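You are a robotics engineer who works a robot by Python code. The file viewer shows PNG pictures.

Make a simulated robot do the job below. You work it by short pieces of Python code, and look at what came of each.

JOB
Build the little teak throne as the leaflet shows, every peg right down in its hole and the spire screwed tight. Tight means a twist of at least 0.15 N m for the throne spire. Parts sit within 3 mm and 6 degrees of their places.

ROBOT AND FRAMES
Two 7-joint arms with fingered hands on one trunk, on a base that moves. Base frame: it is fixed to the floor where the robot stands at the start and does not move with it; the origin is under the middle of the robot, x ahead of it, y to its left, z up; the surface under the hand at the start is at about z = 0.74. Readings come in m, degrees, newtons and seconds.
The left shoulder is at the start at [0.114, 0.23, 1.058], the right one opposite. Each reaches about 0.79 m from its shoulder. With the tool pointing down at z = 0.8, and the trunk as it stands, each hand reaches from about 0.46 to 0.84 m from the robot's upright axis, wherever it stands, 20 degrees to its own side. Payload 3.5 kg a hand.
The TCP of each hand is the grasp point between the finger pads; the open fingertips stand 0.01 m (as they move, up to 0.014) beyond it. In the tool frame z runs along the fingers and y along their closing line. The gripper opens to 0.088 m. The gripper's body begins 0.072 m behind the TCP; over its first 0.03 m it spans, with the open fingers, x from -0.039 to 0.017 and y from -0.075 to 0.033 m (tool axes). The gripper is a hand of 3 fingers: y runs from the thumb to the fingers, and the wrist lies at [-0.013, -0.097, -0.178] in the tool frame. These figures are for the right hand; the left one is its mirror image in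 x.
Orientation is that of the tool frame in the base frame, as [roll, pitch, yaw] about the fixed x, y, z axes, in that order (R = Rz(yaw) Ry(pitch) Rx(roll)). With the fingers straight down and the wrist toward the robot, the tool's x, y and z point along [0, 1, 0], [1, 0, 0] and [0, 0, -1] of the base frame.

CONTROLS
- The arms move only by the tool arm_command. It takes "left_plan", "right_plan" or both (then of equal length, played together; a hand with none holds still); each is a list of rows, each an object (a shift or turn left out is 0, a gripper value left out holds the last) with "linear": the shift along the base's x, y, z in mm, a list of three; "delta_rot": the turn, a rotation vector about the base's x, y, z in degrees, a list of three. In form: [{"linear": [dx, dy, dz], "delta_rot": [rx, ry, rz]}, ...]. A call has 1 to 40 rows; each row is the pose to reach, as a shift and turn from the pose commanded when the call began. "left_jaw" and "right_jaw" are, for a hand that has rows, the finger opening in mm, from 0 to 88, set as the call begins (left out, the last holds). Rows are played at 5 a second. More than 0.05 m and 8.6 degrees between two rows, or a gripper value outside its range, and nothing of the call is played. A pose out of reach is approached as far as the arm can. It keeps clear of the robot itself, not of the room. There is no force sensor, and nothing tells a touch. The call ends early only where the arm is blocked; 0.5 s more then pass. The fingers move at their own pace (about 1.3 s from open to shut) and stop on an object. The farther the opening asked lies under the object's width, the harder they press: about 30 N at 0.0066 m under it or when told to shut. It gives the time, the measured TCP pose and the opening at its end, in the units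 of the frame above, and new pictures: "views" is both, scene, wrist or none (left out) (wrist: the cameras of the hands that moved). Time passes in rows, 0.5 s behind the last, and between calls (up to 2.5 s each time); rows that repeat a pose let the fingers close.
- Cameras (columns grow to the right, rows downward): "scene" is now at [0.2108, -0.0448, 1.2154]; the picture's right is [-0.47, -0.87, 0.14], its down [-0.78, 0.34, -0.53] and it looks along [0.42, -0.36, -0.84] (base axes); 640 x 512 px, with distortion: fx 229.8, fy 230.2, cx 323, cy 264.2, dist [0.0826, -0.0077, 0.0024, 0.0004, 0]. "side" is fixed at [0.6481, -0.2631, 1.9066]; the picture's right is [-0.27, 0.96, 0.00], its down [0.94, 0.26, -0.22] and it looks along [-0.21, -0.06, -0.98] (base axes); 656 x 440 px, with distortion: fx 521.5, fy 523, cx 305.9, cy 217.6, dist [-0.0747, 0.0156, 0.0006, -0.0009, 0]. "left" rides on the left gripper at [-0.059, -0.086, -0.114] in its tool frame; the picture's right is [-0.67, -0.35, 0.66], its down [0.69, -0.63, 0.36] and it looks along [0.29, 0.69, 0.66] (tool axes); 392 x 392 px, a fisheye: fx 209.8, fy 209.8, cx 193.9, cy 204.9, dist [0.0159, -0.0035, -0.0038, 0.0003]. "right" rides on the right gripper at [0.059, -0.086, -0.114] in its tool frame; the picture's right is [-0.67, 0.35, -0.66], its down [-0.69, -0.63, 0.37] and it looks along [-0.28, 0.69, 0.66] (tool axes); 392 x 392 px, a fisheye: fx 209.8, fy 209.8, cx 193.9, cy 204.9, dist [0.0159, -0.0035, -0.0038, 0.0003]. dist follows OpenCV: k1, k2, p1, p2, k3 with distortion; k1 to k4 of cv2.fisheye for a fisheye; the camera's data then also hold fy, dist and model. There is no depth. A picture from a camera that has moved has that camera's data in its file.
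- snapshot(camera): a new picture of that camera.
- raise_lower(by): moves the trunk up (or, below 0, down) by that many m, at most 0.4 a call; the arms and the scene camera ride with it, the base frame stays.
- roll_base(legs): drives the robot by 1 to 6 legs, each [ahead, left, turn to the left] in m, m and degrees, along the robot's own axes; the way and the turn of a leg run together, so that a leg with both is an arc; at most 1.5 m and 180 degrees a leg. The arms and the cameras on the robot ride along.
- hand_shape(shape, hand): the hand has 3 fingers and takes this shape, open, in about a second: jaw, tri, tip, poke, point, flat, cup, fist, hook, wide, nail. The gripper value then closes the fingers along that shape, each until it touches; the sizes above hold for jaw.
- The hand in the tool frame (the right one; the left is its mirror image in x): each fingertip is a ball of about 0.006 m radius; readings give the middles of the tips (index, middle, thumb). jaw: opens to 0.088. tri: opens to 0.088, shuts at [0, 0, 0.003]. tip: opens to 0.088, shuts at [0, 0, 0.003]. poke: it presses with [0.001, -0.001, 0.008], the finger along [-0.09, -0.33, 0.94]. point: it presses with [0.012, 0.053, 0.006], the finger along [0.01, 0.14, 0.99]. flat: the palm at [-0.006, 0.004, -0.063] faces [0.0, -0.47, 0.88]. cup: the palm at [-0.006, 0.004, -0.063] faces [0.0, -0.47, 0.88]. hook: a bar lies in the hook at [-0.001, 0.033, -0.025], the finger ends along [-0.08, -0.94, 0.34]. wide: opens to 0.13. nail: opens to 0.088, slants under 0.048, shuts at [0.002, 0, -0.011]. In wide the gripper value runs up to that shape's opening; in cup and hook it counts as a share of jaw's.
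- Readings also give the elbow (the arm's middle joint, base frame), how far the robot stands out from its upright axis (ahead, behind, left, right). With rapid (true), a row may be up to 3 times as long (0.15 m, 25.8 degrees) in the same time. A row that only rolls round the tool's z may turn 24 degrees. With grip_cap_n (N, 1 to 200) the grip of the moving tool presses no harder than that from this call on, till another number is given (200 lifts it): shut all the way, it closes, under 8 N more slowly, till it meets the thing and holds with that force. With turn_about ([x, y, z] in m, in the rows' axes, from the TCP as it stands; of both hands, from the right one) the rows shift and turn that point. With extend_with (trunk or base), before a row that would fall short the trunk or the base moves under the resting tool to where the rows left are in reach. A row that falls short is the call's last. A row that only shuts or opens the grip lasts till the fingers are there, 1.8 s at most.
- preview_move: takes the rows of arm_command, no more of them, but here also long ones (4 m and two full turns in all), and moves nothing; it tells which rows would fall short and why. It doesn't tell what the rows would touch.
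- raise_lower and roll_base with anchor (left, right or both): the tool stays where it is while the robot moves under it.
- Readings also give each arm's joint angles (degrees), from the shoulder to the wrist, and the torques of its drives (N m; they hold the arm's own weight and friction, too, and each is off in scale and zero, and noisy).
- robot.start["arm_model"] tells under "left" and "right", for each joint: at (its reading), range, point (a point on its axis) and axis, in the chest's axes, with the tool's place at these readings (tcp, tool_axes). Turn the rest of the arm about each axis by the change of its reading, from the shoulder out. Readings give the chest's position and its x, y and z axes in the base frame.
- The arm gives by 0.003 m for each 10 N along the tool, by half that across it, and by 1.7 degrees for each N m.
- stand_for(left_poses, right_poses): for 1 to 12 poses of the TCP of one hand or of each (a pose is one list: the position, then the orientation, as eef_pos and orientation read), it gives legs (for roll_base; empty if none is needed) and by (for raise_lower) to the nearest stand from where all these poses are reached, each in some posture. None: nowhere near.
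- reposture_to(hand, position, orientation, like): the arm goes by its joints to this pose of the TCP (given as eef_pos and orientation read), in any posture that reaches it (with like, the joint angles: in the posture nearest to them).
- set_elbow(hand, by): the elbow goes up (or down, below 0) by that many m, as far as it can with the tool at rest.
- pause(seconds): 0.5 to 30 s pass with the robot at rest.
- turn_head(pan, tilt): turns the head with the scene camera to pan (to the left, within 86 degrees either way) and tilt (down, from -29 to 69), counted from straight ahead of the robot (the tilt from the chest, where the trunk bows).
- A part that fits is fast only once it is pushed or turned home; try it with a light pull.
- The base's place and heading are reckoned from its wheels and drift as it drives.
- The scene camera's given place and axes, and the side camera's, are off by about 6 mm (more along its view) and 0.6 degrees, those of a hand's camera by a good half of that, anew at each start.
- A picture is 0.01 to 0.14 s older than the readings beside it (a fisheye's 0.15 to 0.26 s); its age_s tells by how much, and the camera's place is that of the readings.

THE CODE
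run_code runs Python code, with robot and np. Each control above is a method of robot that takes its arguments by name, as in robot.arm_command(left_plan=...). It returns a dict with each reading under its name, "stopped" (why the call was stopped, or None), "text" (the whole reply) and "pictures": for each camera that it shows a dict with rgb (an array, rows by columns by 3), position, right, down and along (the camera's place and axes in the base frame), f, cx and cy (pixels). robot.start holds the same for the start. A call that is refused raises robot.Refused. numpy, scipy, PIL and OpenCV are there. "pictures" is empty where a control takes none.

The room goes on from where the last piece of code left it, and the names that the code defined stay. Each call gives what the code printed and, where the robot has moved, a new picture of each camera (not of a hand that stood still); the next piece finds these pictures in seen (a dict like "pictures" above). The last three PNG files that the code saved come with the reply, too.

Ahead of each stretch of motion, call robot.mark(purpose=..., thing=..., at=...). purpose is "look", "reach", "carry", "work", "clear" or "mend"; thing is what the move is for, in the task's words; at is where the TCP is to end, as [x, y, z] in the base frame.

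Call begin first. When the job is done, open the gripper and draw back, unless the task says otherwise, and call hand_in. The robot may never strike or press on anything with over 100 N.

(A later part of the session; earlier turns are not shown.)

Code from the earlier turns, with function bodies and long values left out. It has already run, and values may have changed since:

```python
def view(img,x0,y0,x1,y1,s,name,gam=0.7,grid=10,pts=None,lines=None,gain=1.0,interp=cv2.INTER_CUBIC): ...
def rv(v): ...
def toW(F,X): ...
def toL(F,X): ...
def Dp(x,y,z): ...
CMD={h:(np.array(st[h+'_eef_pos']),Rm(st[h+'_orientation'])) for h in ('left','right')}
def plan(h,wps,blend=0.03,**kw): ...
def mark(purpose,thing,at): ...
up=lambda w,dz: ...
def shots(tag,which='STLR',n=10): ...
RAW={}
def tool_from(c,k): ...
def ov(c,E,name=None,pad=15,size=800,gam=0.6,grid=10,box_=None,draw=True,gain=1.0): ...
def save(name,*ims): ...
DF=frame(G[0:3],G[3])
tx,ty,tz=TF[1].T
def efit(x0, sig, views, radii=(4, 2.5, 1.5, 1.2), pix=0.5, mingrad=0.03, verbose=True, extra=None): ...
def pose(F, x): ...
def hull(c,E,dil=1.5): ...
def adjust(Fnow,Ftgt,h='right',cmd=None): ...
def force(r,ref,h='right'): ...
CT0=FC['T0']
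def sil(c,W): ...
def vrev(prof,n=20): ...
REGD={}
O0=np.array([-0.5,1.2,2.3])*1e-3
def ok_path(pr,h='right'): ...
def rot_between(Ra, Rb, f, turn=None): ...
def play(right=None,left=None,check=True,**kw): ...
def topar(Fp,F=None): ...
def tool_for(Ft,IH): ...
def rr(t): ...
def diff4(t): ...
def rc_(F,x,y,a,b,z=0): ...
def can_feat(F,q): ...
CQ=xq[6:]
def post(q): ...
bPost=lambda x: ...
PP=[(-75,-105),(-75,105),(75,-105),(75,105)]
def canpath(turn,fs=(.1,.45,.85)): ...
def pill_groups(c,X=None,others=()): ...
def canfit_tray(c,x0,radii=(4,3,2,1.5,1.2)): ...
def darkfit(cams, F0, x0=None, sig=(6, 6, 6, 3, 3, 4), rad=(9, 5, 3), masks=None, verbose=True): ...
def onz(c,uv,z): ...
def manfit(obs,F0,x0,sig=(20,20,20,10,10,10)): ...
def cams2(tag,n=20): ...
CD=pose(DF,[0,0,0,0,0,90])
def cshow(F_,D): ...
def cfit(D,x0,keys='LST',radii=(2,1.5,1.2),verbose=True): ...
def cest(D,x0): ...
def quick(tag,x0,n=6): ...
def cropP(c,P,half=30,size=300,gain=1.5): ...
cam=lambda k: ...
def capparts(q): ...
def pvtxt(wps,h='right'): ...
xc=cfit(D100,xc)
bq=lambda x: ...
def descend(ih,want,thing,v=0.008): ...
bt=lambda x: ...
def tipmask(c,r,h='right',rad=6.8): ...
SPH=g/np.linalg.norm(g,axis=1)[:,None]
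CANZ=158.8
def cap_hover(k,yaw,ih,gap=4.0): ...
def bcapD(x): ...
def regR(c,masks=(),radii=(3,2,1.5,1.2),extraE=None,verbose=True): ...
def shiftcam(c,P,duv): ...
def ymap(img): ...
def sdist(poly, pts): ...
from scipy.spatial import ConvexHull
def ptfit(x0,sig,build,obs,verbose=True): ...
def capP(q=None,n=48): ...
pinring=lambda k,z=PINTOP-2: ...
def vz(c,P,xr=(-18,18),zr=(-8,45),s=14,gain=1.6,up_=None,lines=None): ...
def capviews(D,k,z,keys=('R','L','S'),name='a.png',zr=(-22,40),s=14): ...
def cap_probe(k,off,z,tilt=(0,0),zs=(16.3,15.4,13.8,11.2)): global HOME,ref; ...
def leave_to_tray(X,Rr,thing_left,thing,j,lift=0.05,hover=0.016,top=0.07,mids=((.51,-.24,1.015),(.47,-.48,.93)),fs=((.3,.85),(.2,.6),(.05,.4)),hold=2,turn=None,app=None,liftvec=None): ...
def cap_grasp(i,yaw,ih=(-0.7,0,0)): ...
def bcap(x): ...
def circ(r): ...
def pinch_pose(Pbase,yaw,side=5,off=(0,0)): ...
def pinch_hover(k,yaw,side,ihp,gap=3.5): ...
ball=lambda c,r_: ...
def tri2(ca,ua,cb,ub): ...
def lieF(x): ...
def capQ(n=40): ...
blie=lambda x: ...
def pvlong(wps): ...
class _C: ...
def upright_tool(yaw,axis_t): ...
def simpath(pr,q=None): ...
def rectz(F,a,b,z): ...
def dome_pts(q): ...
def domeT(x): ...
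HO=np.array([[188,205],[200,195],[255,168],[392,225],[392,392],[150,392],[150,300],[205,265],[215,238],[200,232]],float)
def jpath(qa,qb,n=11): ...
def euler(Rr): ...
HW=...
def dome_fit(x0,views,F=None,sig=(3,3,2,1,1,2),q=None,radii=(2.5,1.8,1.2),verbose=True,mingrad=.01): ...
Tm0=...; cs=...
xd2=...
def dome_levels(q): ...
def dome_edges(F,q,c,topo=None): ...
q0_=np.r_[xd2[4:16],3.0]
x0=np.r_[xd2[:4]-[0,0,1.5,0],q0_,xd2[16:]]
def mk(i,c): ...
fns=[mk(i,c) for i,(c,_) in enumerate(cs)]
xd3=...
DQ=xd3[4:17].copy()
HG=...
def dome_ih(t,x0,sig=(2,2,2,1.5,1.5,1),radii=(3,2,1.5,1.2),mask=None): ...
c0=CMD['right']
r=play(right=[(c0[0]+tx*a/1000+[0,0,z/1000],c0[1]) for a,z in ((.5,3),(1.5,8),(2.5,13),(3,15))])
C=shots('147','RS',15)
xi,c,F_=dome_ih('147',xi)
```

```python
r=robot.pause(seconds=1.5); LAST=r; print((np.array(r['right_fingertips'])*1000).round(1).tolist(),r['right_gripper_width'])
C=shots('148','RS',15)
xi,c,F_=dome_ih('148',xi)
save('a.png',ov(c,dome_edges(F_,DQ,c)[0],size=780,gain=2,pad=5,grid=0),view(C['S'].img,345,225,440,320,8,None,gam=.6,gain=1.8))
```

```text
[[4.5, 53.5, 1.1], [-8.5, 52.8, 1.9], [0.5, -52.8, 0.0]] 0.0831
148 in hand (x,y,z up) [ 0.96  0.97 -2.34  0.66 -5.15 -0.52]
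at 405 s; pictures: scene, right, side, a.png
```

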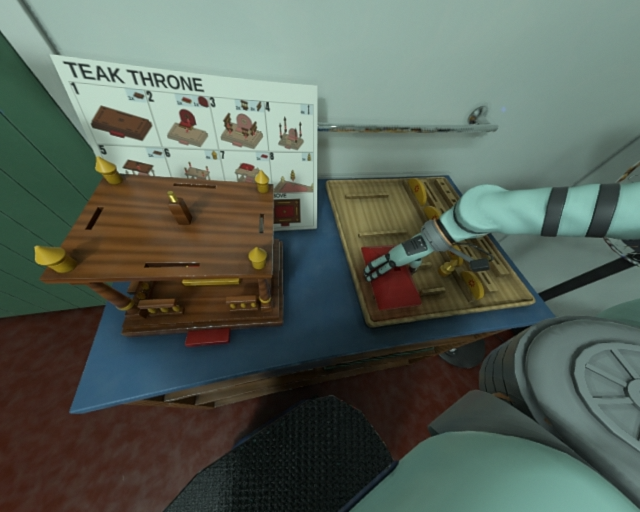

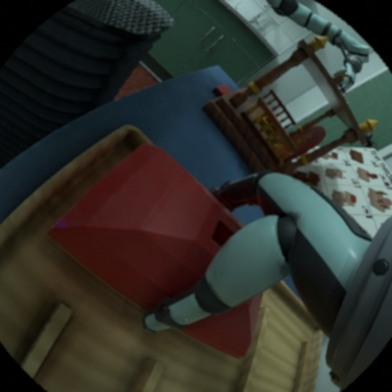

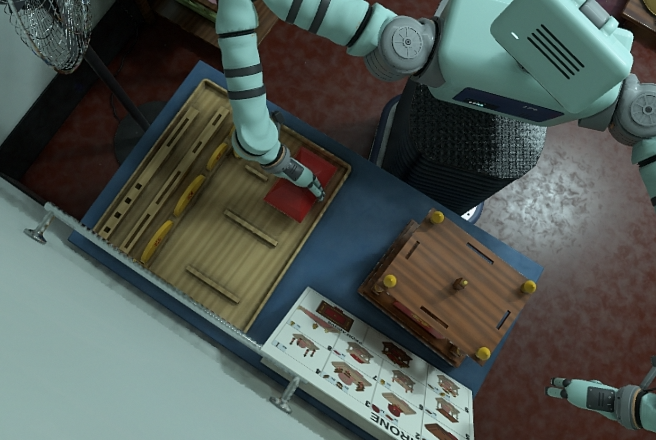

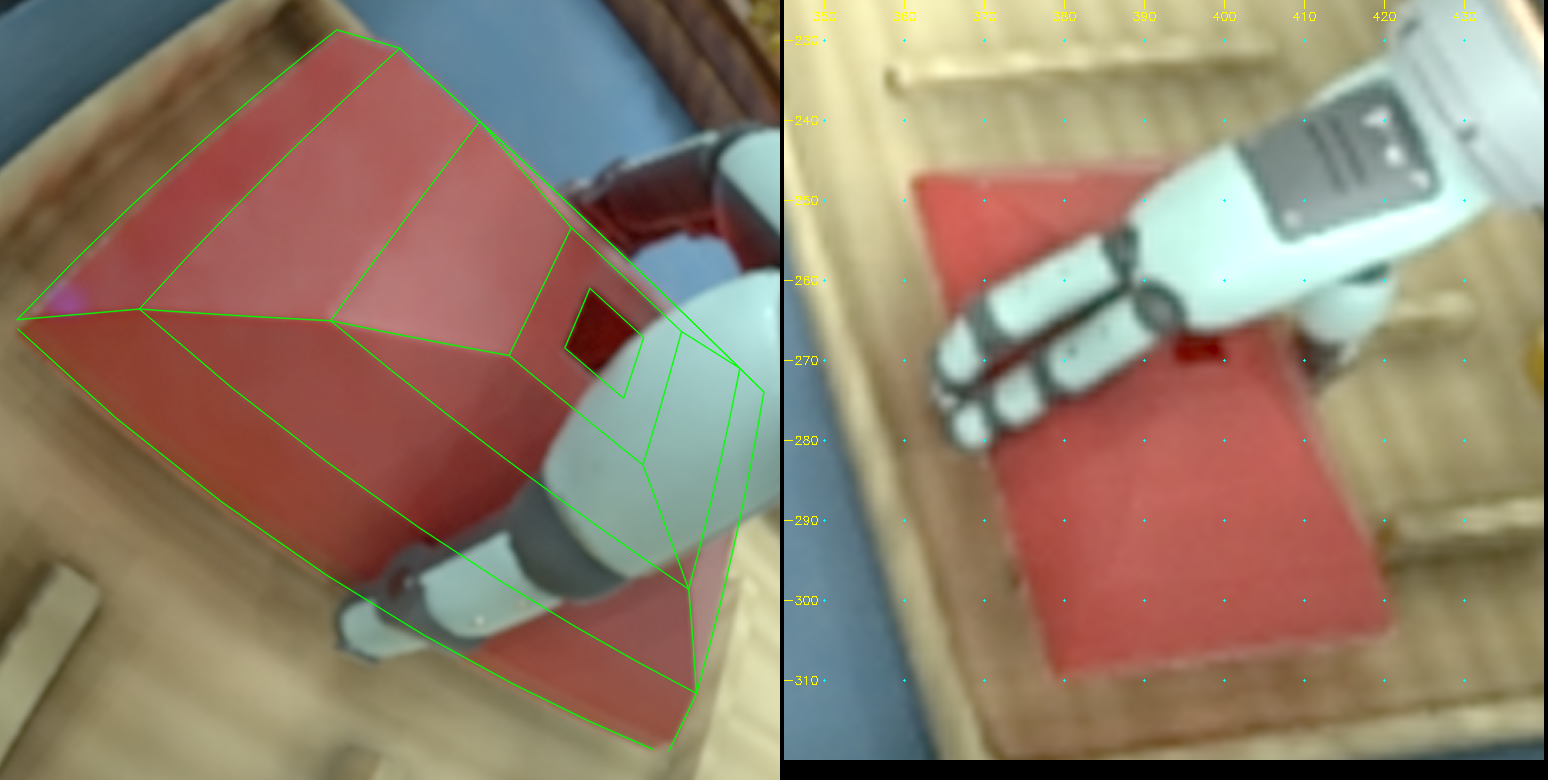

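```python
DD=pose(DF,[-0.3,0.2,0,0,0,-90.05])
def ih_from(xi):
    Dm=np.diag([-1,1,-1.]); return (Dm@np.array(xi[:3])/1000,Dm@rv(np.radians(xi[3:6])))
IHd=ih_from(xi)
t_=tool_for(pose(DD,[0,0,CANZ+51+6,0,0,0]),IHd); tgt=(t_[0]-O0,t_[1]); c0=CMD['right']
mids=[(c0[0]+[0.01,0,.11],c0[1]),(np.array([.41,-.31,1.0]),rot_between(c0[1],tgt[1],.35)),(np.array([.47,-.14,1.025]),rot_between(c0[1],tgt[1],.82)),up(tgt,.02)]
pr=plan('right',mids+[tgt],[.05,.08,.08,.015],v=.034,w=6.5,v0=.3,v1=.08,acc=.2); print(len(pr),ok_path(pr+[up(tgt,-.03),up(tgt,-.056)]))
sp=simpath(pr); print(sp[::3].round(2))
```

```text
25 (True, 'every row is in reach')
[[   0.35   -0.36    0.79    0.1    -0.52    1.13   96.17  120.68 -111.82  127.19  146.06  -45.85  -68.67    0.1 ]
 [   0.35   -0.36    0.85    0.07   -0.52    1.13   99.7   126.19 -101.69  128.35  150.49  -59.36  -56.35    0.01]
 [   0.38   -0.34    0.94    0.07   -0.52    1.14  102.08  127.71  -84.77  129.61  150.68  -64.36  -26.84    0.02]
 [   0.41   -0.3     0.99    0.09   -0.52    1.14  100.47  122.32  -68.78  132.02  138.09  -63.37   11.79    0.08]
 [   0.44   -0.24    1.01    0.18   -0.51    1.14  101.17  106.23  -56.56  135.33  120.44  -76.44   63.56    0.14]
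 [   0.46   -0.16    1.02    0.29   -0.46    1.15  113.49   81.87  -62.11  132.48  116.81 -102.7   112.02    0.03]
 [   0.48   -0.07    1.02    0.36   -0.36    1.19  126.5    59.62  -75.06  120.78  120.44 -114.86  142.42    0.01]
 [   0.5    -0.02    1.02    0.37   -0.29    1.2   131.54   47.    -80.72  110.27  122.91 -116.88  152.67    0.  ]
 [   0.5    -0.01    1.      0.38   -0.29    1.19  130.07   45.26  -81.91  110.62  120.63 -115.98  154.82    0.02]]
at 405 s; pictures: scene, side
```

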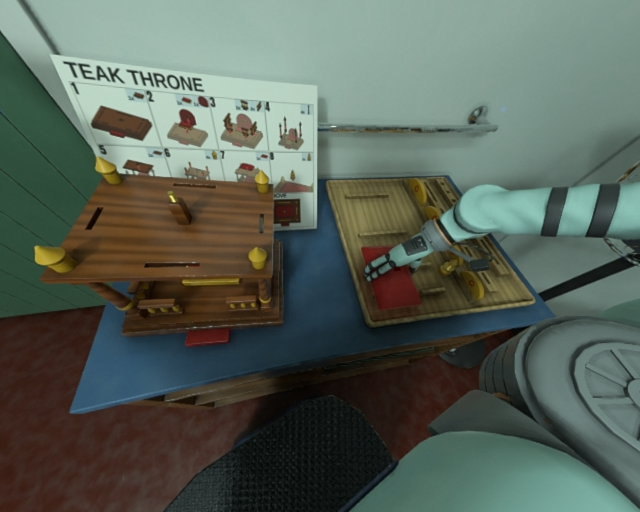

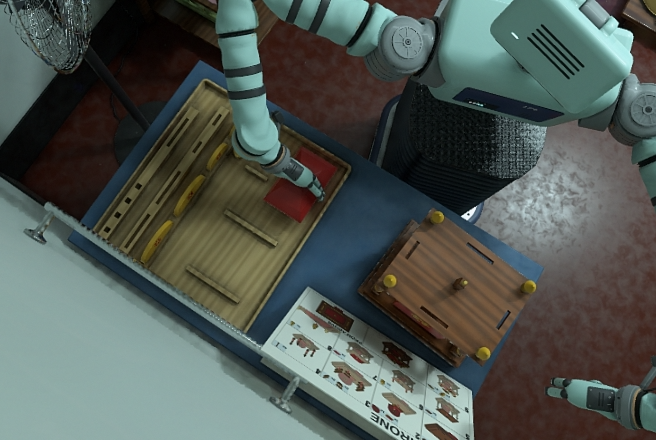

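```python
mark('carry','red dome',tgt[0]+O0); r=play(right=pr); print(r['right_joint angles'],(np.array(r['right_fingertips'])*1000).round(1).tolist())
D=cams2('149',14)
xi,c,F_=dome_ih('149',xi,radii=(5,3,2,1.5,1.2))
xD=topar(F_,DD); print('by R',xD.round(2))
save('a.png',*[ov(D[k],dome_edges(F_,DQ,D[k])[0],size=780,gain=1.7,pad=12) for k in 'LR'])
save('b.png',*[ov(D[k],dome_edges(F_,DQ,D[k])[0],size=780,gain=1.7,pad=12) for k in 'ST'])
```

```text
t=410.6 right pos [ 0.4989 -0.0095  0.9969] err [0.8 1.  0.5] rot [-0.02  0.08  0.08] w 89.4 tq [11.9, 4.36, 5.6, -2.63, -0.62, -0.2, -0.01] stop None
[134.5, 45.6, -86.0, 110.9, 120.8, -111.2, 152.9] [[4.8, 52.3, 1.3], [-9.2, 51.5, 3.1], [0.1, -54.1, 0.5]]
L 14 [ 0.16  0.09 -0.91 -0.16 -0.22 -0.03] 0.07
S 10 [-0.52  0.18  0.1   0.01 -0.04  0.05] 0.07
149 in hand (x,y,z up) [ 1.79 -0.78 -3.7  -0.66 -8.25 -0.  ]
by R [ -0.24  -1.89 211.67  -1.28  -3.17   0.83]
at 411 s; pictures: scene, right, side, a.png, b.png
```

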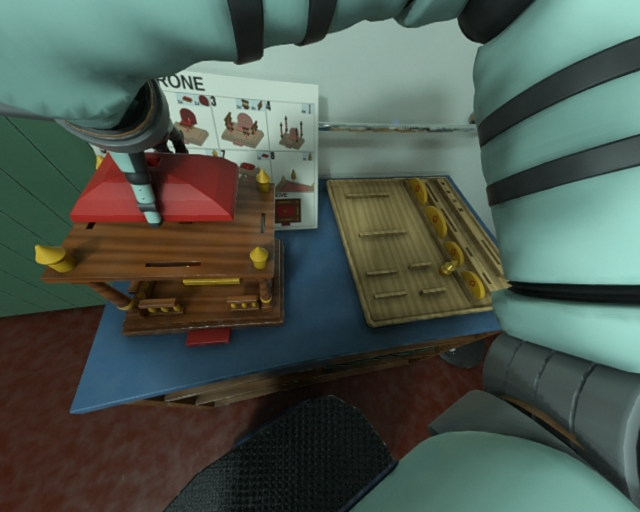

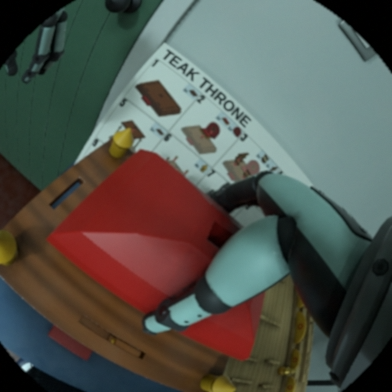

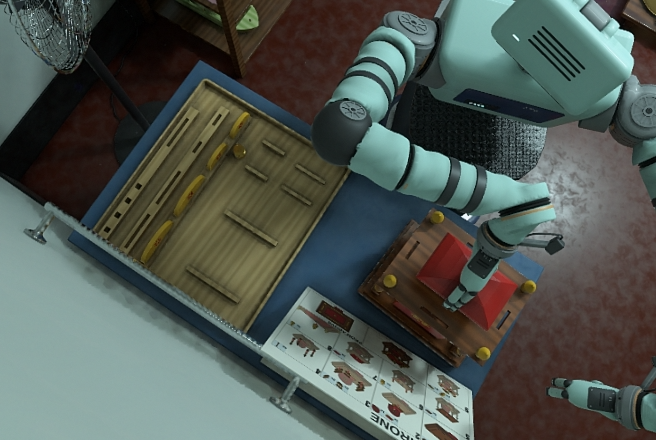

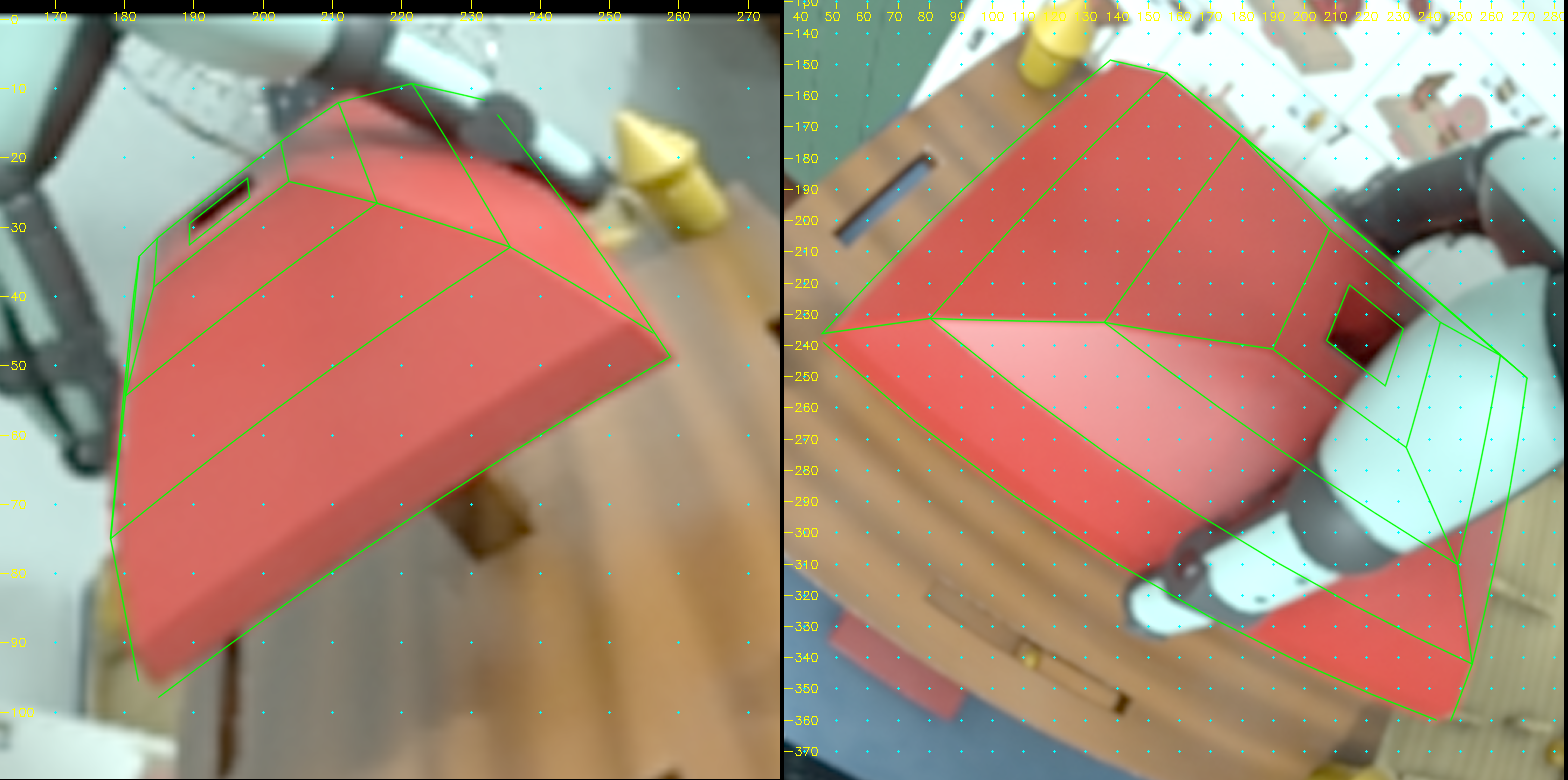

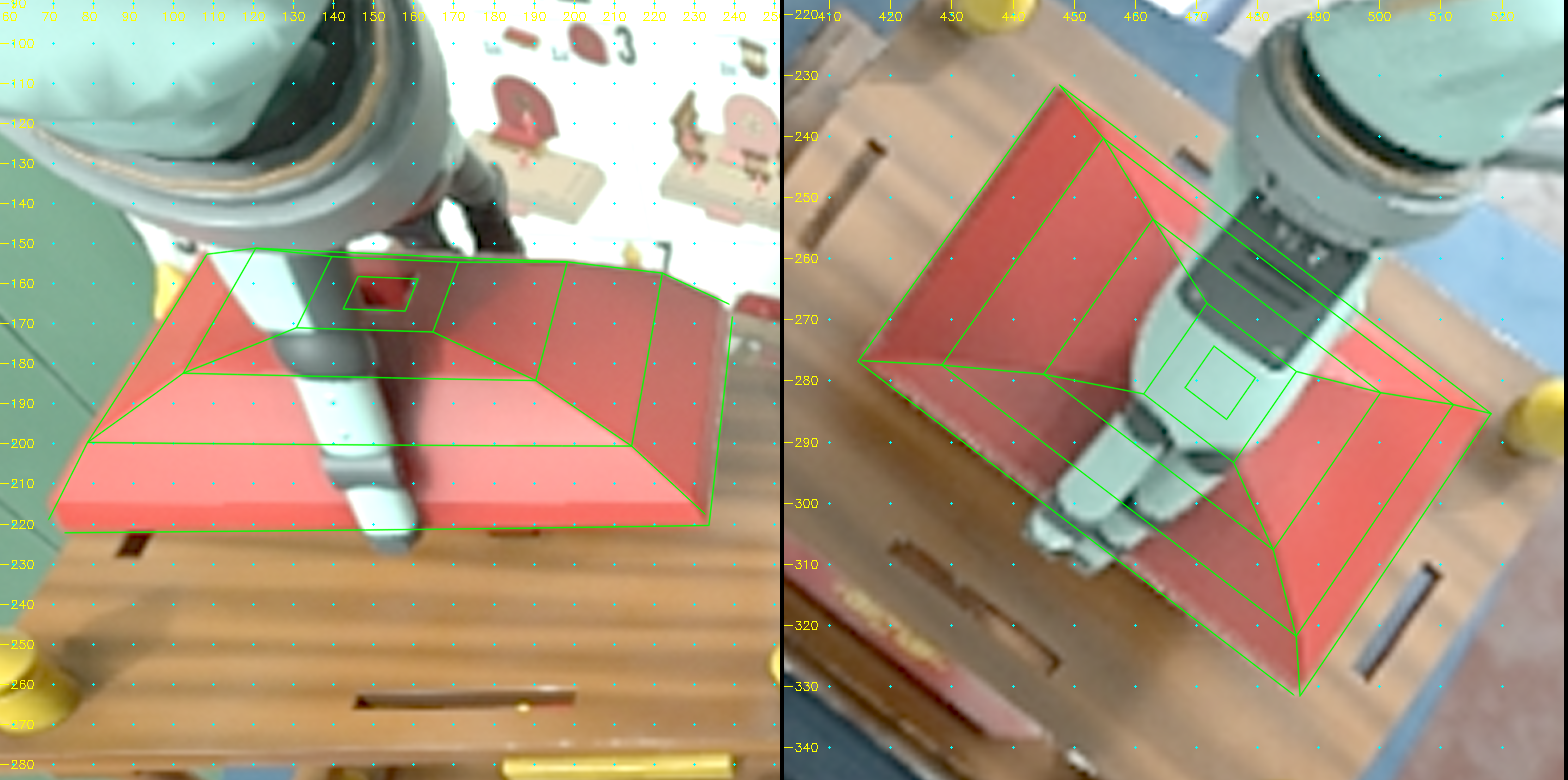

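```python
def dome_edges(F,q,c,topo=None):
    Lv=dome_levels(q); n=len(Lv)-1; sg=[(1,1),(-1,1),(-1,-1),(1,-1)]
    V=np.array([[[s[0]*a,s[1]*b,z] for s in sg] for a,b,z in Lv])
    if topo is None:
        cl=toL(F,c.p)*1000; vis=np.zeros((n,4),bool); cs_=np.zeros((n,4))
        for l in range(n):
            for i in range(4):
                nn=np.cross(V[l,(i+1)%4]-V[l,i],V[l+1,i]-V[l,i]); d=cl-V[l,i]; cs_[l,i]=nn@d/np.linalg.norm(nn)/np.linalg.norm(d); vis[l,i]=cs_[l,i]>0
        top=cl[2]>Lv[n][2]; topo=[]
        for i in range(4):
            j=(i+1)%4
            if vis[0,i]: topo.append(((0,i),(0,j)))
            if (vis[1,i] and not vis[0,i]) or cs_[0,i]>.4: topo.append(((1,i),(1,j)))
            for l in range(2,n):
                if vis[l-1,i] or vis[l,i]: topo.append(((l,i),(l,j)))
            if vis[n-1,i] or top: topo.append(((n,i),(n,j)))
            for l in range(0,n):
                if (vis[l,i] or vis[l,(i-1)%4]) and (l>0 or vis[l,i]!=vis[l,(i-1)%4]): topo.append(((l,i),(l+1,i)))
    return [toW(F,np.array([V[a],V[b]])/1000) for a,b in topo]+[rectz(F,q[11],q[11],q[10])],topo
def handpts(r=None):
    T_=np.array((r or LAST)['right_fingertips'])*1000
    cap_=lambda pts:np.vstack([np.array(p[:3])+p[3]*SPH for p in pts])
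    thumb=[cap_([(*T_[2],9),(0,T_[2][1]+6,-17,12)]),cap_([(0,T_[2][1]+6,-17,12),(0,-36,-42,13)]),cap_([(0,-36,-42,13),(0,-26,-60,19),(0,-22,-78,16)])]
    fing=[cap_([(*T_[i],8),(T_[i][0],54,-16,10.5),(T_[i][0]*1.2,49,-36,11)]) for i in (0,1)]+[cap_([(x,49,-36,11),(x,29,-64,12)]) for x in (7,-12)]
    body=[cap_([(8,25,-66,14),(-14,25,-66,14),(5,-35,-100,22),(-25,-35,-100,22)]),cap_([(-12,-52,-112,42),(-13,-97,-178,50)])]
    return thumb,fing,body
def handmask(c,p,Rr,groups):
    out=[]
    for g_ in groups:
        w=p+(g_/1000)@Rr.T; uv=c.proj(w); h=ConvexHull(uv).vertices; out.append(uv[np.r_[h,h[0]]])
    return out
def dome_masks(D):
    p,Rr=tool_from(D['R'].nom,'R'); th,fi,bo=handpts()
    return {'L':handmask(D['L'],p,Rr,th+fi[2:]),'S':handmask(D['S'],p,Rr,th+bo),'T':handmask(D['T'],p,Rr,th+fi+bo),'R':[HG]}
MD=dome_masks(D)
q0_=DQ.copy(); q0_[0]=76.8; q0_[12]=7; x0=np.r_[xD,q0_,np.zeros(3)]
def mk(k):
    c=D[k]; topo=dome_edges(pose(DD,xD),q0_,c)[1]
    return lambda x:(c,dome_edges(pose(DD,x[:6]+(np.r_[x[19:22],0,0,0] if k=='R' else 0)),x[6:19],c,topo)[0])
fns={k:mk(k) for k in 'LSTR'}
xf=efit(x0,np.r_[3,3,3,2,2,2,1.5,1.5,.5,.5,1,.5,.5,1,.5,.5,1,.3,2,1.5,1.5,1.5],[(fns[k],MD[k]) for k in 'LSTR'],radii=(2.5,1.8,1.3,1.1),mingrad=.006)
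def shw(k,x):
    c,E=fns[k](x); im=ov(c,E,size=780,gain=1.7,pad=8,grid=0); return im
save('a.png',shw('L',xf),shw('R',xf)); save('b.png',shw('S',xf),shw('T',xf))
```

```text
fit [ -0.44  -2.49 211.64  -1.07  -3.13   0.82  76.84  49.25  62.3   39.98  22.5   39.64  26.99  33.81  15.59  16.26  39.43   7.13   7.33   0.17   0.4   -0.88] 
 sd [0.11 0.1  0.24 0.12 0.09 0.07 0.16 0.14 0.2  0.14 0.29 0.23 0.15 0.27 0.36 0.17 0.26 0.13 0.37 0.18 0.21 0.2 ] [(251, 0.39), (480, 0.31), (337, 0.41), (647, 0.33)]
at 411 s; pictures: a.png, b.png
```

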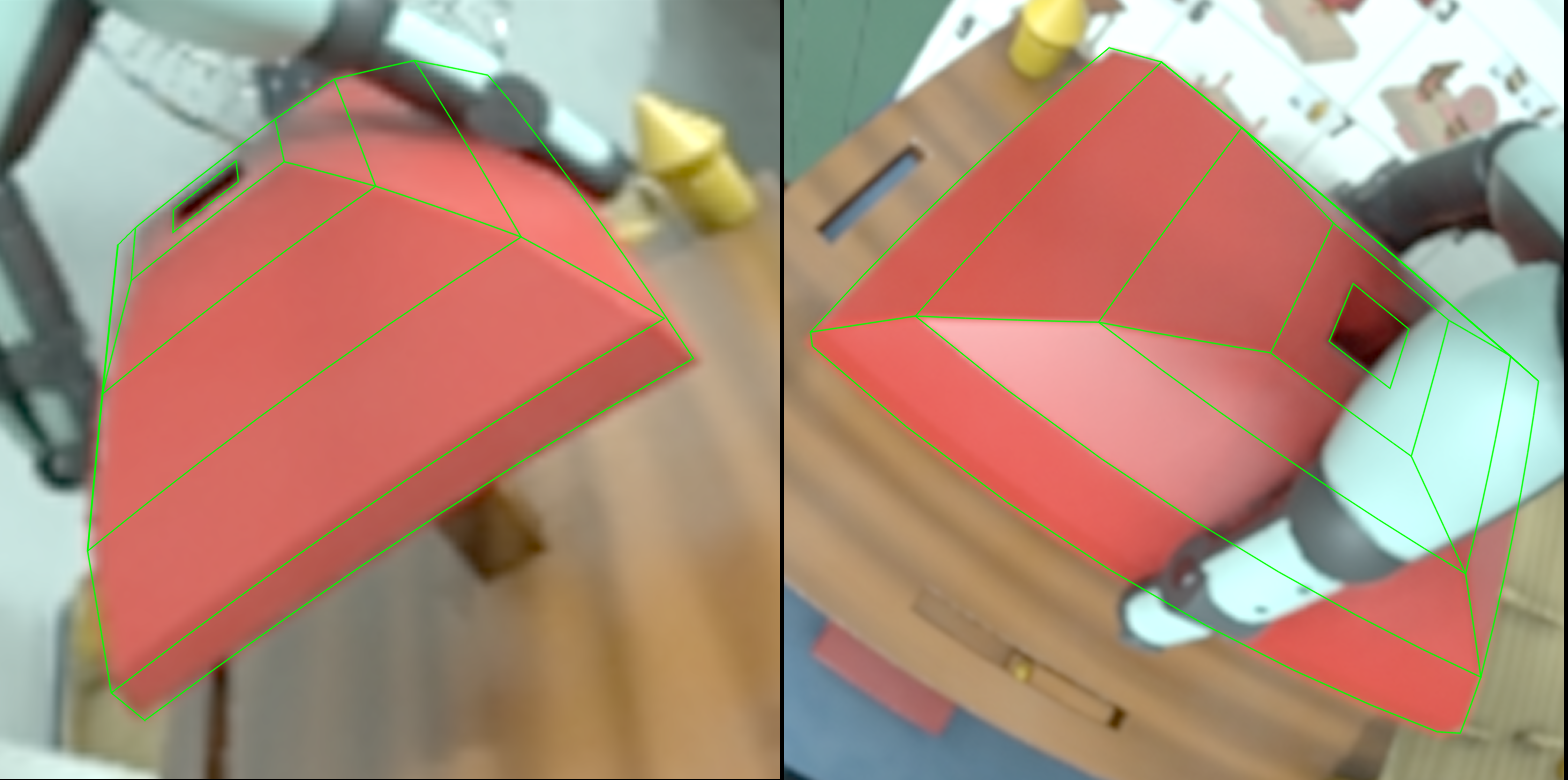

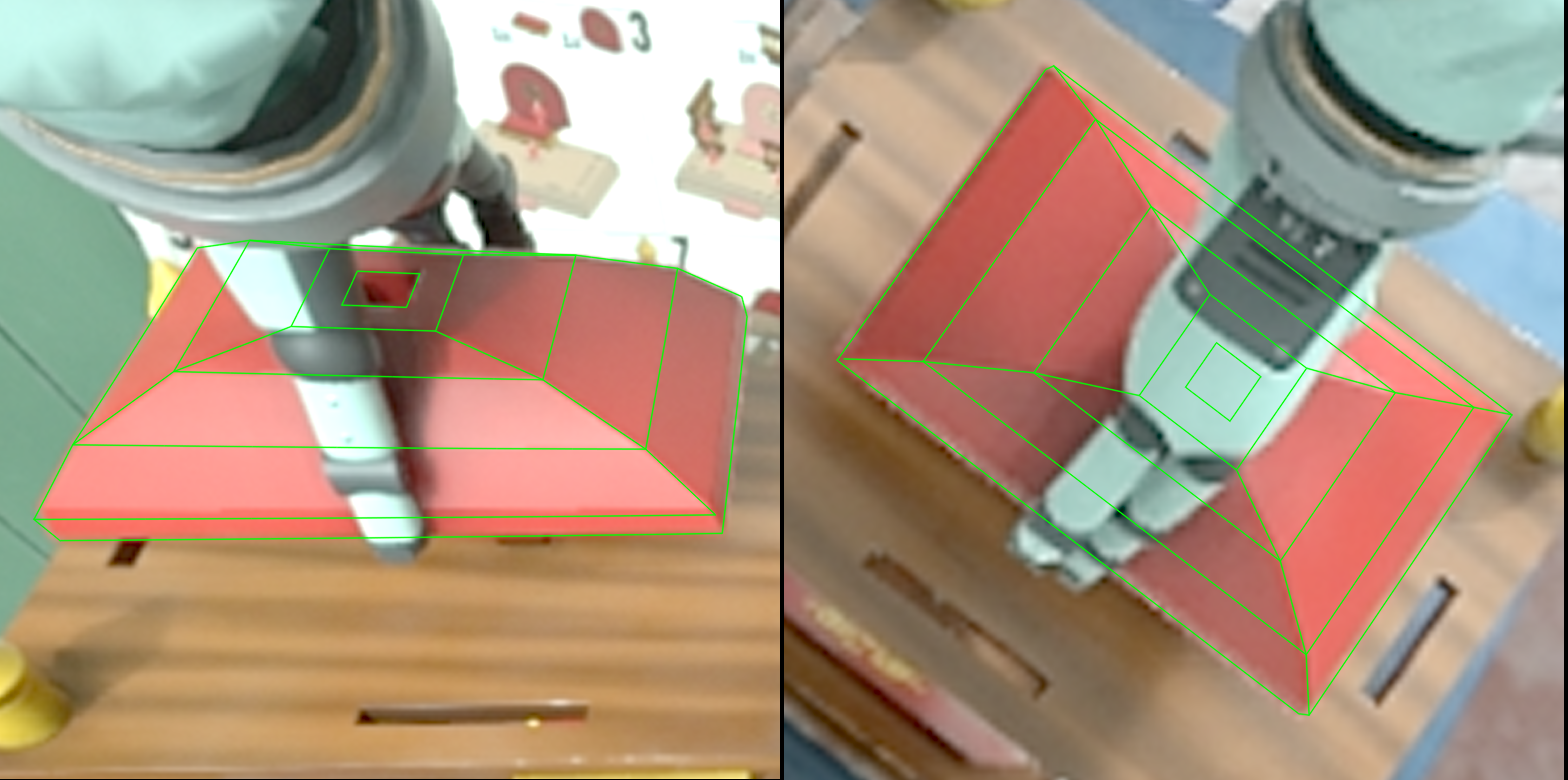

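```python
q0_=xf[6:19].copy(); q0_[[0,1,12]]=[76.2,48.6,10]; xD=xf[:6].copy(); fns={k:mk(k) for k in 'LSTR'}
xf=efit(np.r_[xD,q0_,xf[19:]],np.r_[3,3,3,2,2,2,1.5,1.5,.5,.5,1,.5,.5,1,.5,.5,1,.3,2,1.5,1.5,1.5],[(fns[k],MD[k]) for k in 'LSTR'],radii=(1.8,1.3,1.1),mingrad=.006)
DQ=xf[6:19].copy(); xD=xf[:6].copy()
def dome_est(D,x0,each=True):
    MD=dome_masks(D); x=dome_fit(x0,[(D[k],MD[k]) for k in 'LSTR'],F=DD,sig=(3,3,3,2,2,2),radii=(3,2,1.3),mingrad=.006,verbose=False)
    x=dome_fit(x,[(D[k],MD[k]) for k in 'LST'],F=DD,sig=(3,3,3,2,2,2),radii=(1.3,1.1),mingrad=.006,verbose=False); print('LST',x.round(2))
    if each:
        for k in 'LSTR': print(k,dome_fit(x,[(D[k],MD[k])],F=DD,sig=(3,3,.3,1,1,2),radii=(1.5,1.1),mingrad=.006,verbose=False).round(2))
    return x
xD=dome_est(D,xD)
save('a.png',shw('L',xf),shw('S',xf))
```

```text
fit [ -0.53  -2.42 211.27  -0.87  -3.14   0.86  76.85  48.48  62.49  40.1   22.58  39.61  26.95  34.29  15.68  16.4   39.79   7.14   8.86   0.58   1.01  -1.43] 
 sd [0.1  0.1  0.23 0.12 0.08 0.07 0.15 0.15 0.22 0.15 0.29 0.23 0.15 0.26 0.36 0.17 0.25 0.13 0.3  0.18 0.24 0.22] [(267, 0.32), (528, 0.38), (333, 0.37), (511, 0.31)]
LST [ -0.46  -2.37 211.25  -0.74  -3.1    0.81]
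L [ -1.12  -3.7  211.16  -1.1   -2.74  -0.71]
S [ -0.78  -2.22 211.19  -0.76  -3.2    0.93]
T [  0.29  -2.1  211.26   0.21  -3.98   1.  ]
R [ -0.29  -2.63 210.64  -1.33  -3.08   0.55]
at 411 s; pictures: a.png
```

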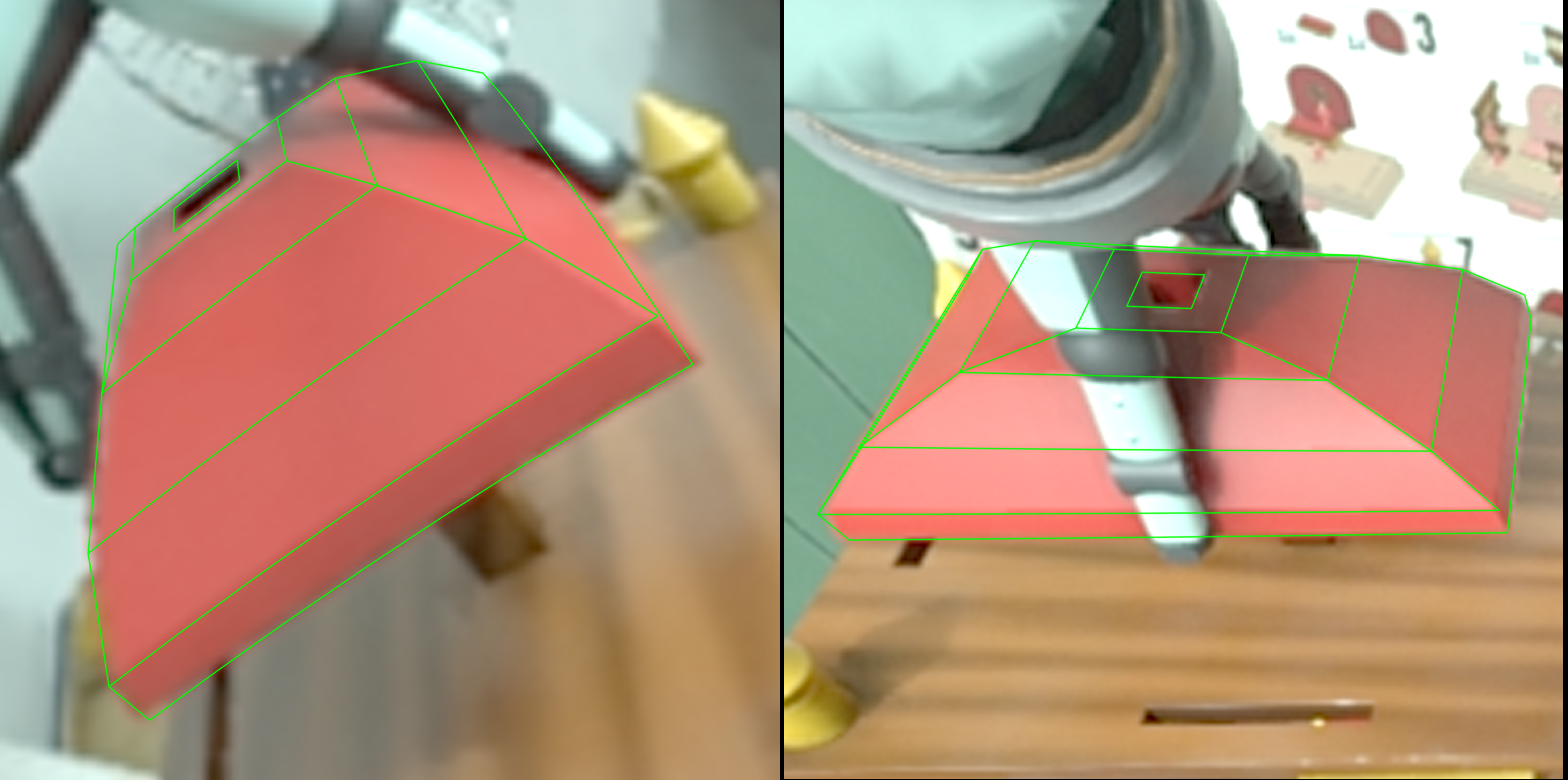

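```python
POSTZ=CANZ+35.8
Fn=pose(DD,xD); mark('carry','red dome',CMD['right'][0]+[0,0,-.015]); ref=LAST
pr=[adjust(Fn,pose(DD,np.array([0,0,z,0,0,0])+f*xD*[1,1,0,1,1,1])) for z,f in ((211.6,.45),(211.0,0),(207,0),(202,0),(198.2,0),(197,0))]
r=play(right=pr); print(force(r,ref),(np.array(r['right_fingertips'])*1000).round(1).tolist(),r['right_joint angles'])
D=cams2('150',12); xD=dome_est(D,np.array([0,0,197,0,0,0.]))
save('a.png',*[ov(D[k],dome_edges(pose(DD,xD),DQ,D[k])[0],size=780,gain=1.7,pad=12) for k in 'LS'])
```

```text
t=412.2 right pos [ 0.5002 -0.012   0.9824] err [0.3 0.1 0.2] rot [ 0.01 -0.1   0.09] w 89.4 tq [12.06, 4.32, 5.5, -2.54, -0.68, -0.21, 0.04] stop None
[-0.27  0.01 -0.3   0.01 -0.14 -0.04] [[4.8, 52.3, 1.3], [-9.2, 51.5, 3.1], [0.1, -54.1, 0.5]] [131.8, 47.0, -85.6, 114.5, 115.9, -109.8, 156.6]
L 14 [ 0.08 -0.36 -1.2  -0.13 -0.26  0.02] 0.07
S 8 [-0.18  0.02  0.04  0.02 -0.01  0.06] 0.05
LST [  2.79   1.19 196.87   0.2    0.08  -0.2 ]
L [  2.8    0.33 196.83  -0.58   0.19  -1.75]
S [  2.92   1.06 196.88  -0.13  -0.2   -0.46]
T [  3.13   1.35 196.87   0.9   -1.35   0.18]
R [  2.56   0.85 196.28  -0.62   0.05  -0.14]
at 412 s; pictures: scene, right, side, a.png
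```

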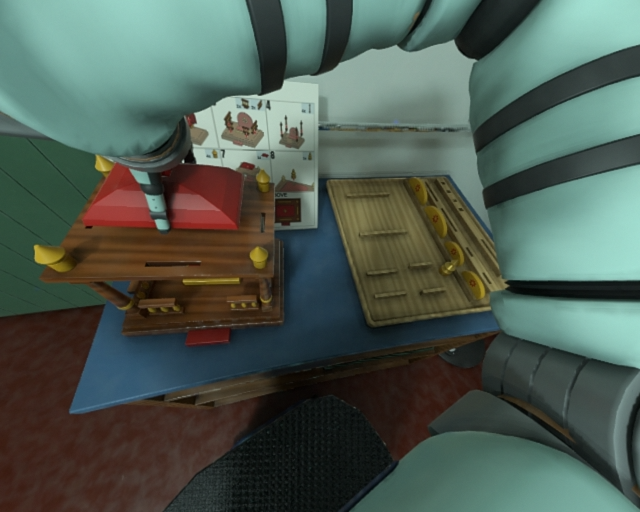

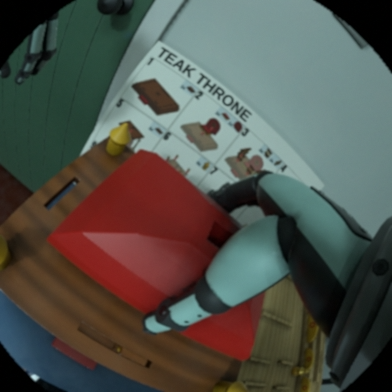

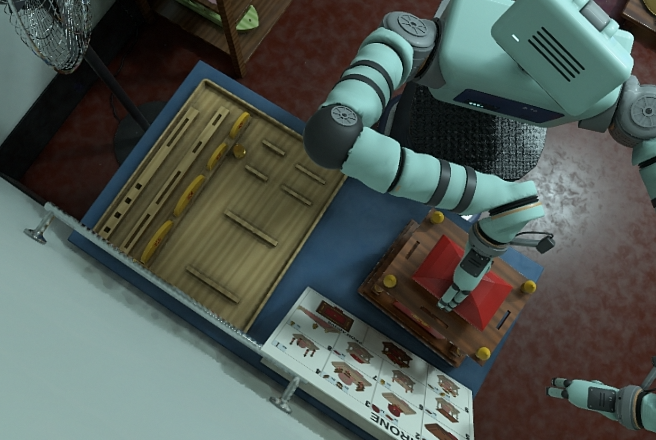

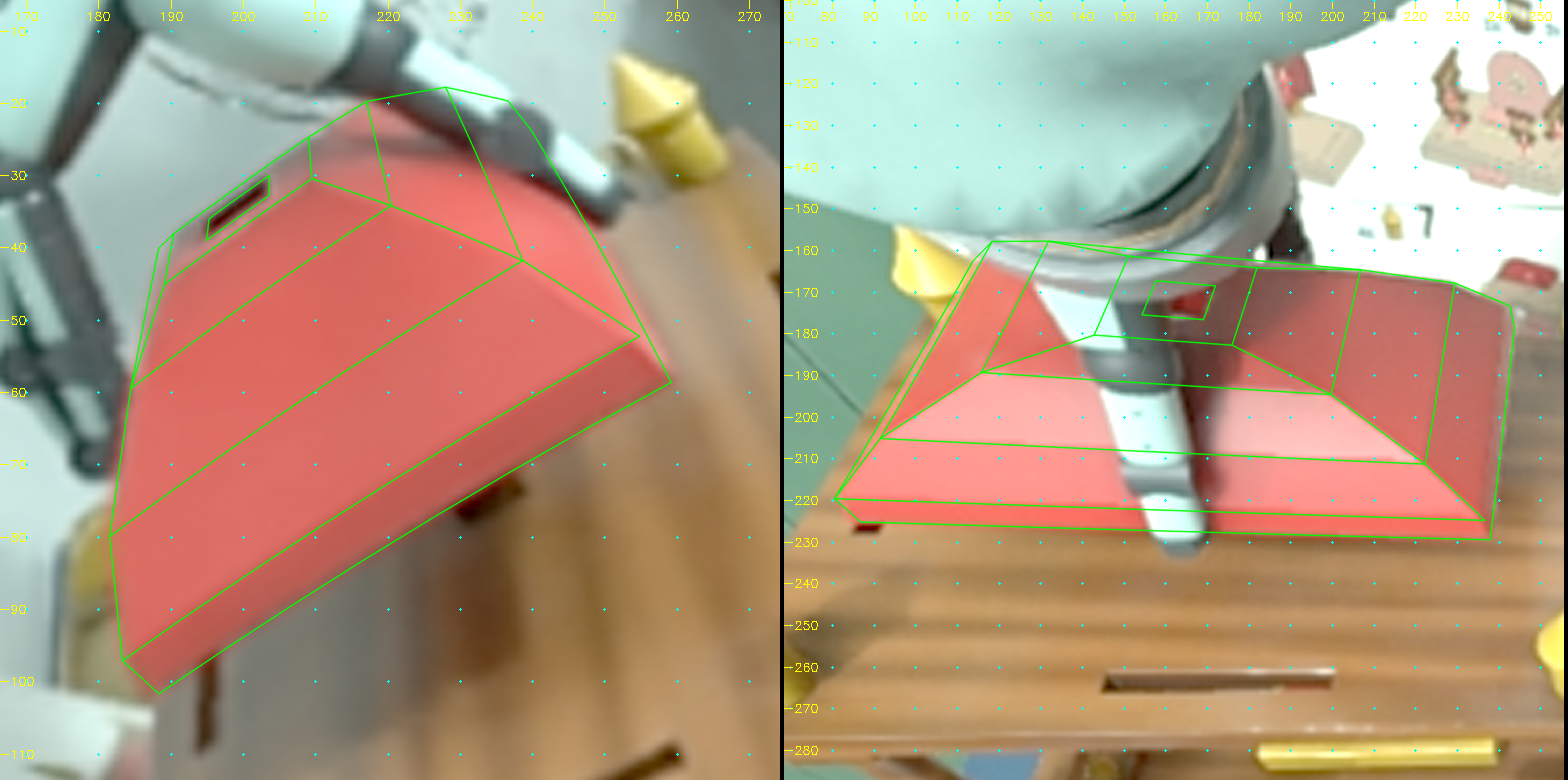

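```python
Fn=pose(DD,xD*[1,1,1,0,0,1]); w=adjust(Fn,pose(DD,[0,0,196.3,0,0,0])); mark('carry','red dome',w[0])
r=play(right=[(0.35*CMD['right'][0]+0.65*w[0],w[1]),w]); print((np.array(r['right_fingertips'])*1000).round(1).tolist())
D=cams2('151',12); xD=dome_est(D,np.array([0,0,196.3,0,0,0.]))
def can_now(D,extra=None):
    p,Rr=tool_from(D['R'].nom,'R'); th,fi,bo=handpts(); V=[]
    for k in 'LST':
        c=D[k]; M=handmask(c,p,Rr,th+fi+bo)
        for pp in PP: M+= [hull(c,sil(c,[toW((Dp(pp[0],pp[1],CANZ),DF[1]),vrev([(11,-1),(14,21),(3,40)])/1000)]),1)]
        for w_ in (extra or []): M+=[hull(c,sil(c,[w_]),2.5)]
        V.append(((lambda x,c=c:(c,can_feat(pose(CD,x),CQ))),M))
    x=efit(xc,[3,3,3,2,2,2],V,radii=(2,1.5,1.2),mingrad=.015,verbose=False); print('canopy',x.round(2),'-> DD',topar(pose(CD,x),DD)[:3].round(2)); return x
dome_w=lambda F:toW(F,dome_pts(DQ)/1000)
xk=can_now(D,[dome_w(pose(DD,xD))])
```

```text
t=412.8 right pos [ 0.5002 -0.0091  0.9809] err [ 0.3 -0.1 -0.7] rot [-0.04  0.03 -0.2 ] w 89.4 tq [12.57, 3.91, 5.53, -2.76, -0.62, -0.25, 0.03] stop None
[[6.7, 51.6, 1.0], [-9.2, 51.5, 3.1], [0.1, -54.1, 0.5]]
L 14 [ 0.13 -0.05 -1.04 -0.14 -0.21 -0.01] 0.04
S 9 [-0.31  0.38 -0.12  0.   -0.03  0.03] 0.08
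LST [ -0.73  -0.45 195.64   0.27  -1.44   0.15]
L [ -0.81  -0.43 195.45  -0.05  -1.03  -0.2 ]
S [ -0.82  -0.63 195.54  -0.21  -1.98  -0.01]
T [ -0.19  -0.5  195.63   0.78  -2.93   0.48]
R [ -0.89   0.33 195.39  -0.12  -1.94   0.14]
canopy [  0.13   0.3  158.89   0.07   0.17  -0.13] -> DD [  0.07  -0.   158.89]
at 413 s; pictures: scene, right, side
```

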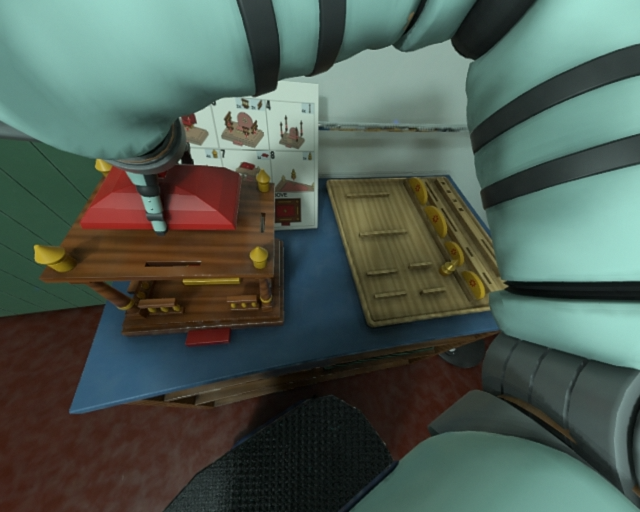

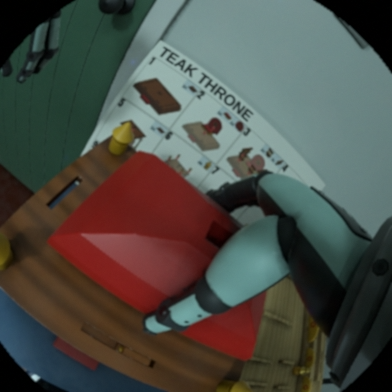

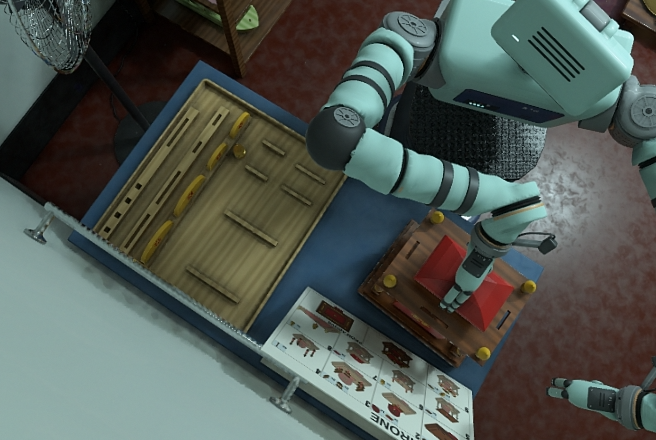

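```python
import inspect
D=cams2('152'); xD=dome_est(D,xD)
print(LAST['text'])
```

```text
L 14 [ 0.15 -0.02 -1.05 -0.15 -0.21 -0.01] 0.04
S 9 [-0.3   0.36 -0.12  0.01 -0.03  0.03] 0.09
LST [ -0.73  -0.44 195.65   0.28  -1.44   0.15]
L [ -0.84  -0.44 195.47  -0.05  -1.04  -0.2 ]
S [ -0.87  -0.6  195.54  -0.21  -1.97   0.01]
T [ -0.19  -0.51 195.65   0.71  -3.01   0.51]
R [ -0.84   0.26 195.43  -0.06  -2.     0.03]
time: 412.8
left_eef_pos: [0.6313, 0.2007, 0.973]
left_orientation: [179.7, 0.0, 7.4]
left_gripper_width: 0.0102
left_shape: jaw
left_fingertips: [[-0.0052, 0.0102, 0.0045], [0.0089, 0.0112, 0.0033], [0.0005, -0.0119, 0.0015]]
left_joint angles: [91.0, 56.0, -39.6, 66.8, 142.3, -110.5, -13.1]
left_joint torques: [14.8, 4.98, 4.96, 1.4, 0.25, 0.29, 0.02]
left_elbow: [0.3761, 0.394, 1.0425]
right_eef_pos: [0.5002, -0.0091, 0.9809]
right_orientation: [179.9, -8.2, 66.8]
right_gripper_width: 0.0894
right_shape: wide
right_fingertips: [[0.0067, 0.0516, 0.001], [-0.0092, 0.0515, 0.0031], [0.0001, -0.0541, 0.0005]]
right_joint angles: [132.0, 46.2, -85.7, 114.0, 116.0, -109.8, 156.9]
right_joint torques: [12.57, 3.91, 5.53, -2.76, -0.62, -0.25, 0.03]
right_elbow: [0.3757, -0.2903, 1.1981]
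right joints allow a turn about the tool's z of: [50.0, -160.0]
trunk travel left (down, up): [-0.124, 0.331]
robot x, y, heading: [0.0011, 0.001, -0.2]
stands out: [0.683, 0.237, 0.468, 0.347]
chest position: [0.0613, 0.0001, 1.0353]
chest axes: [[0.9572, -0.0003, -0.2895], [0.0, 1.0, -0.0008], [0.2895, 0.0008, 0.9572]]
head pan, tilt: [-29.4, 43.1]
at 413 s; pictures: none, as the robot has not moved
```

```python
ims=[]
for k in 'LSR':
    c=D[k]; E=dome_edges(pose(DD,xD),DQ,c)[0]
    a=np.vstack([c.proj(e) for e in E]); lo=a.min(0)-30; hi=a.max(0)+30; m=(lo+hi)/2; h=(hi-lo).max()/2
    ims.append(ov(c,E,size=520,gain=1.3,box_=(m[0]-h,m[1]-h,m[0]+h,m[1]+h)))
save('a.png',*ims)
print(DQ)
```

```text
[76.8527 48.4836 62.4907 40.0954 22.5778 39.6105 26.9539 34.286  15.684  16.3984 39.7939  7.1419  8.8636]
at 413 s; pictures: a.png
```

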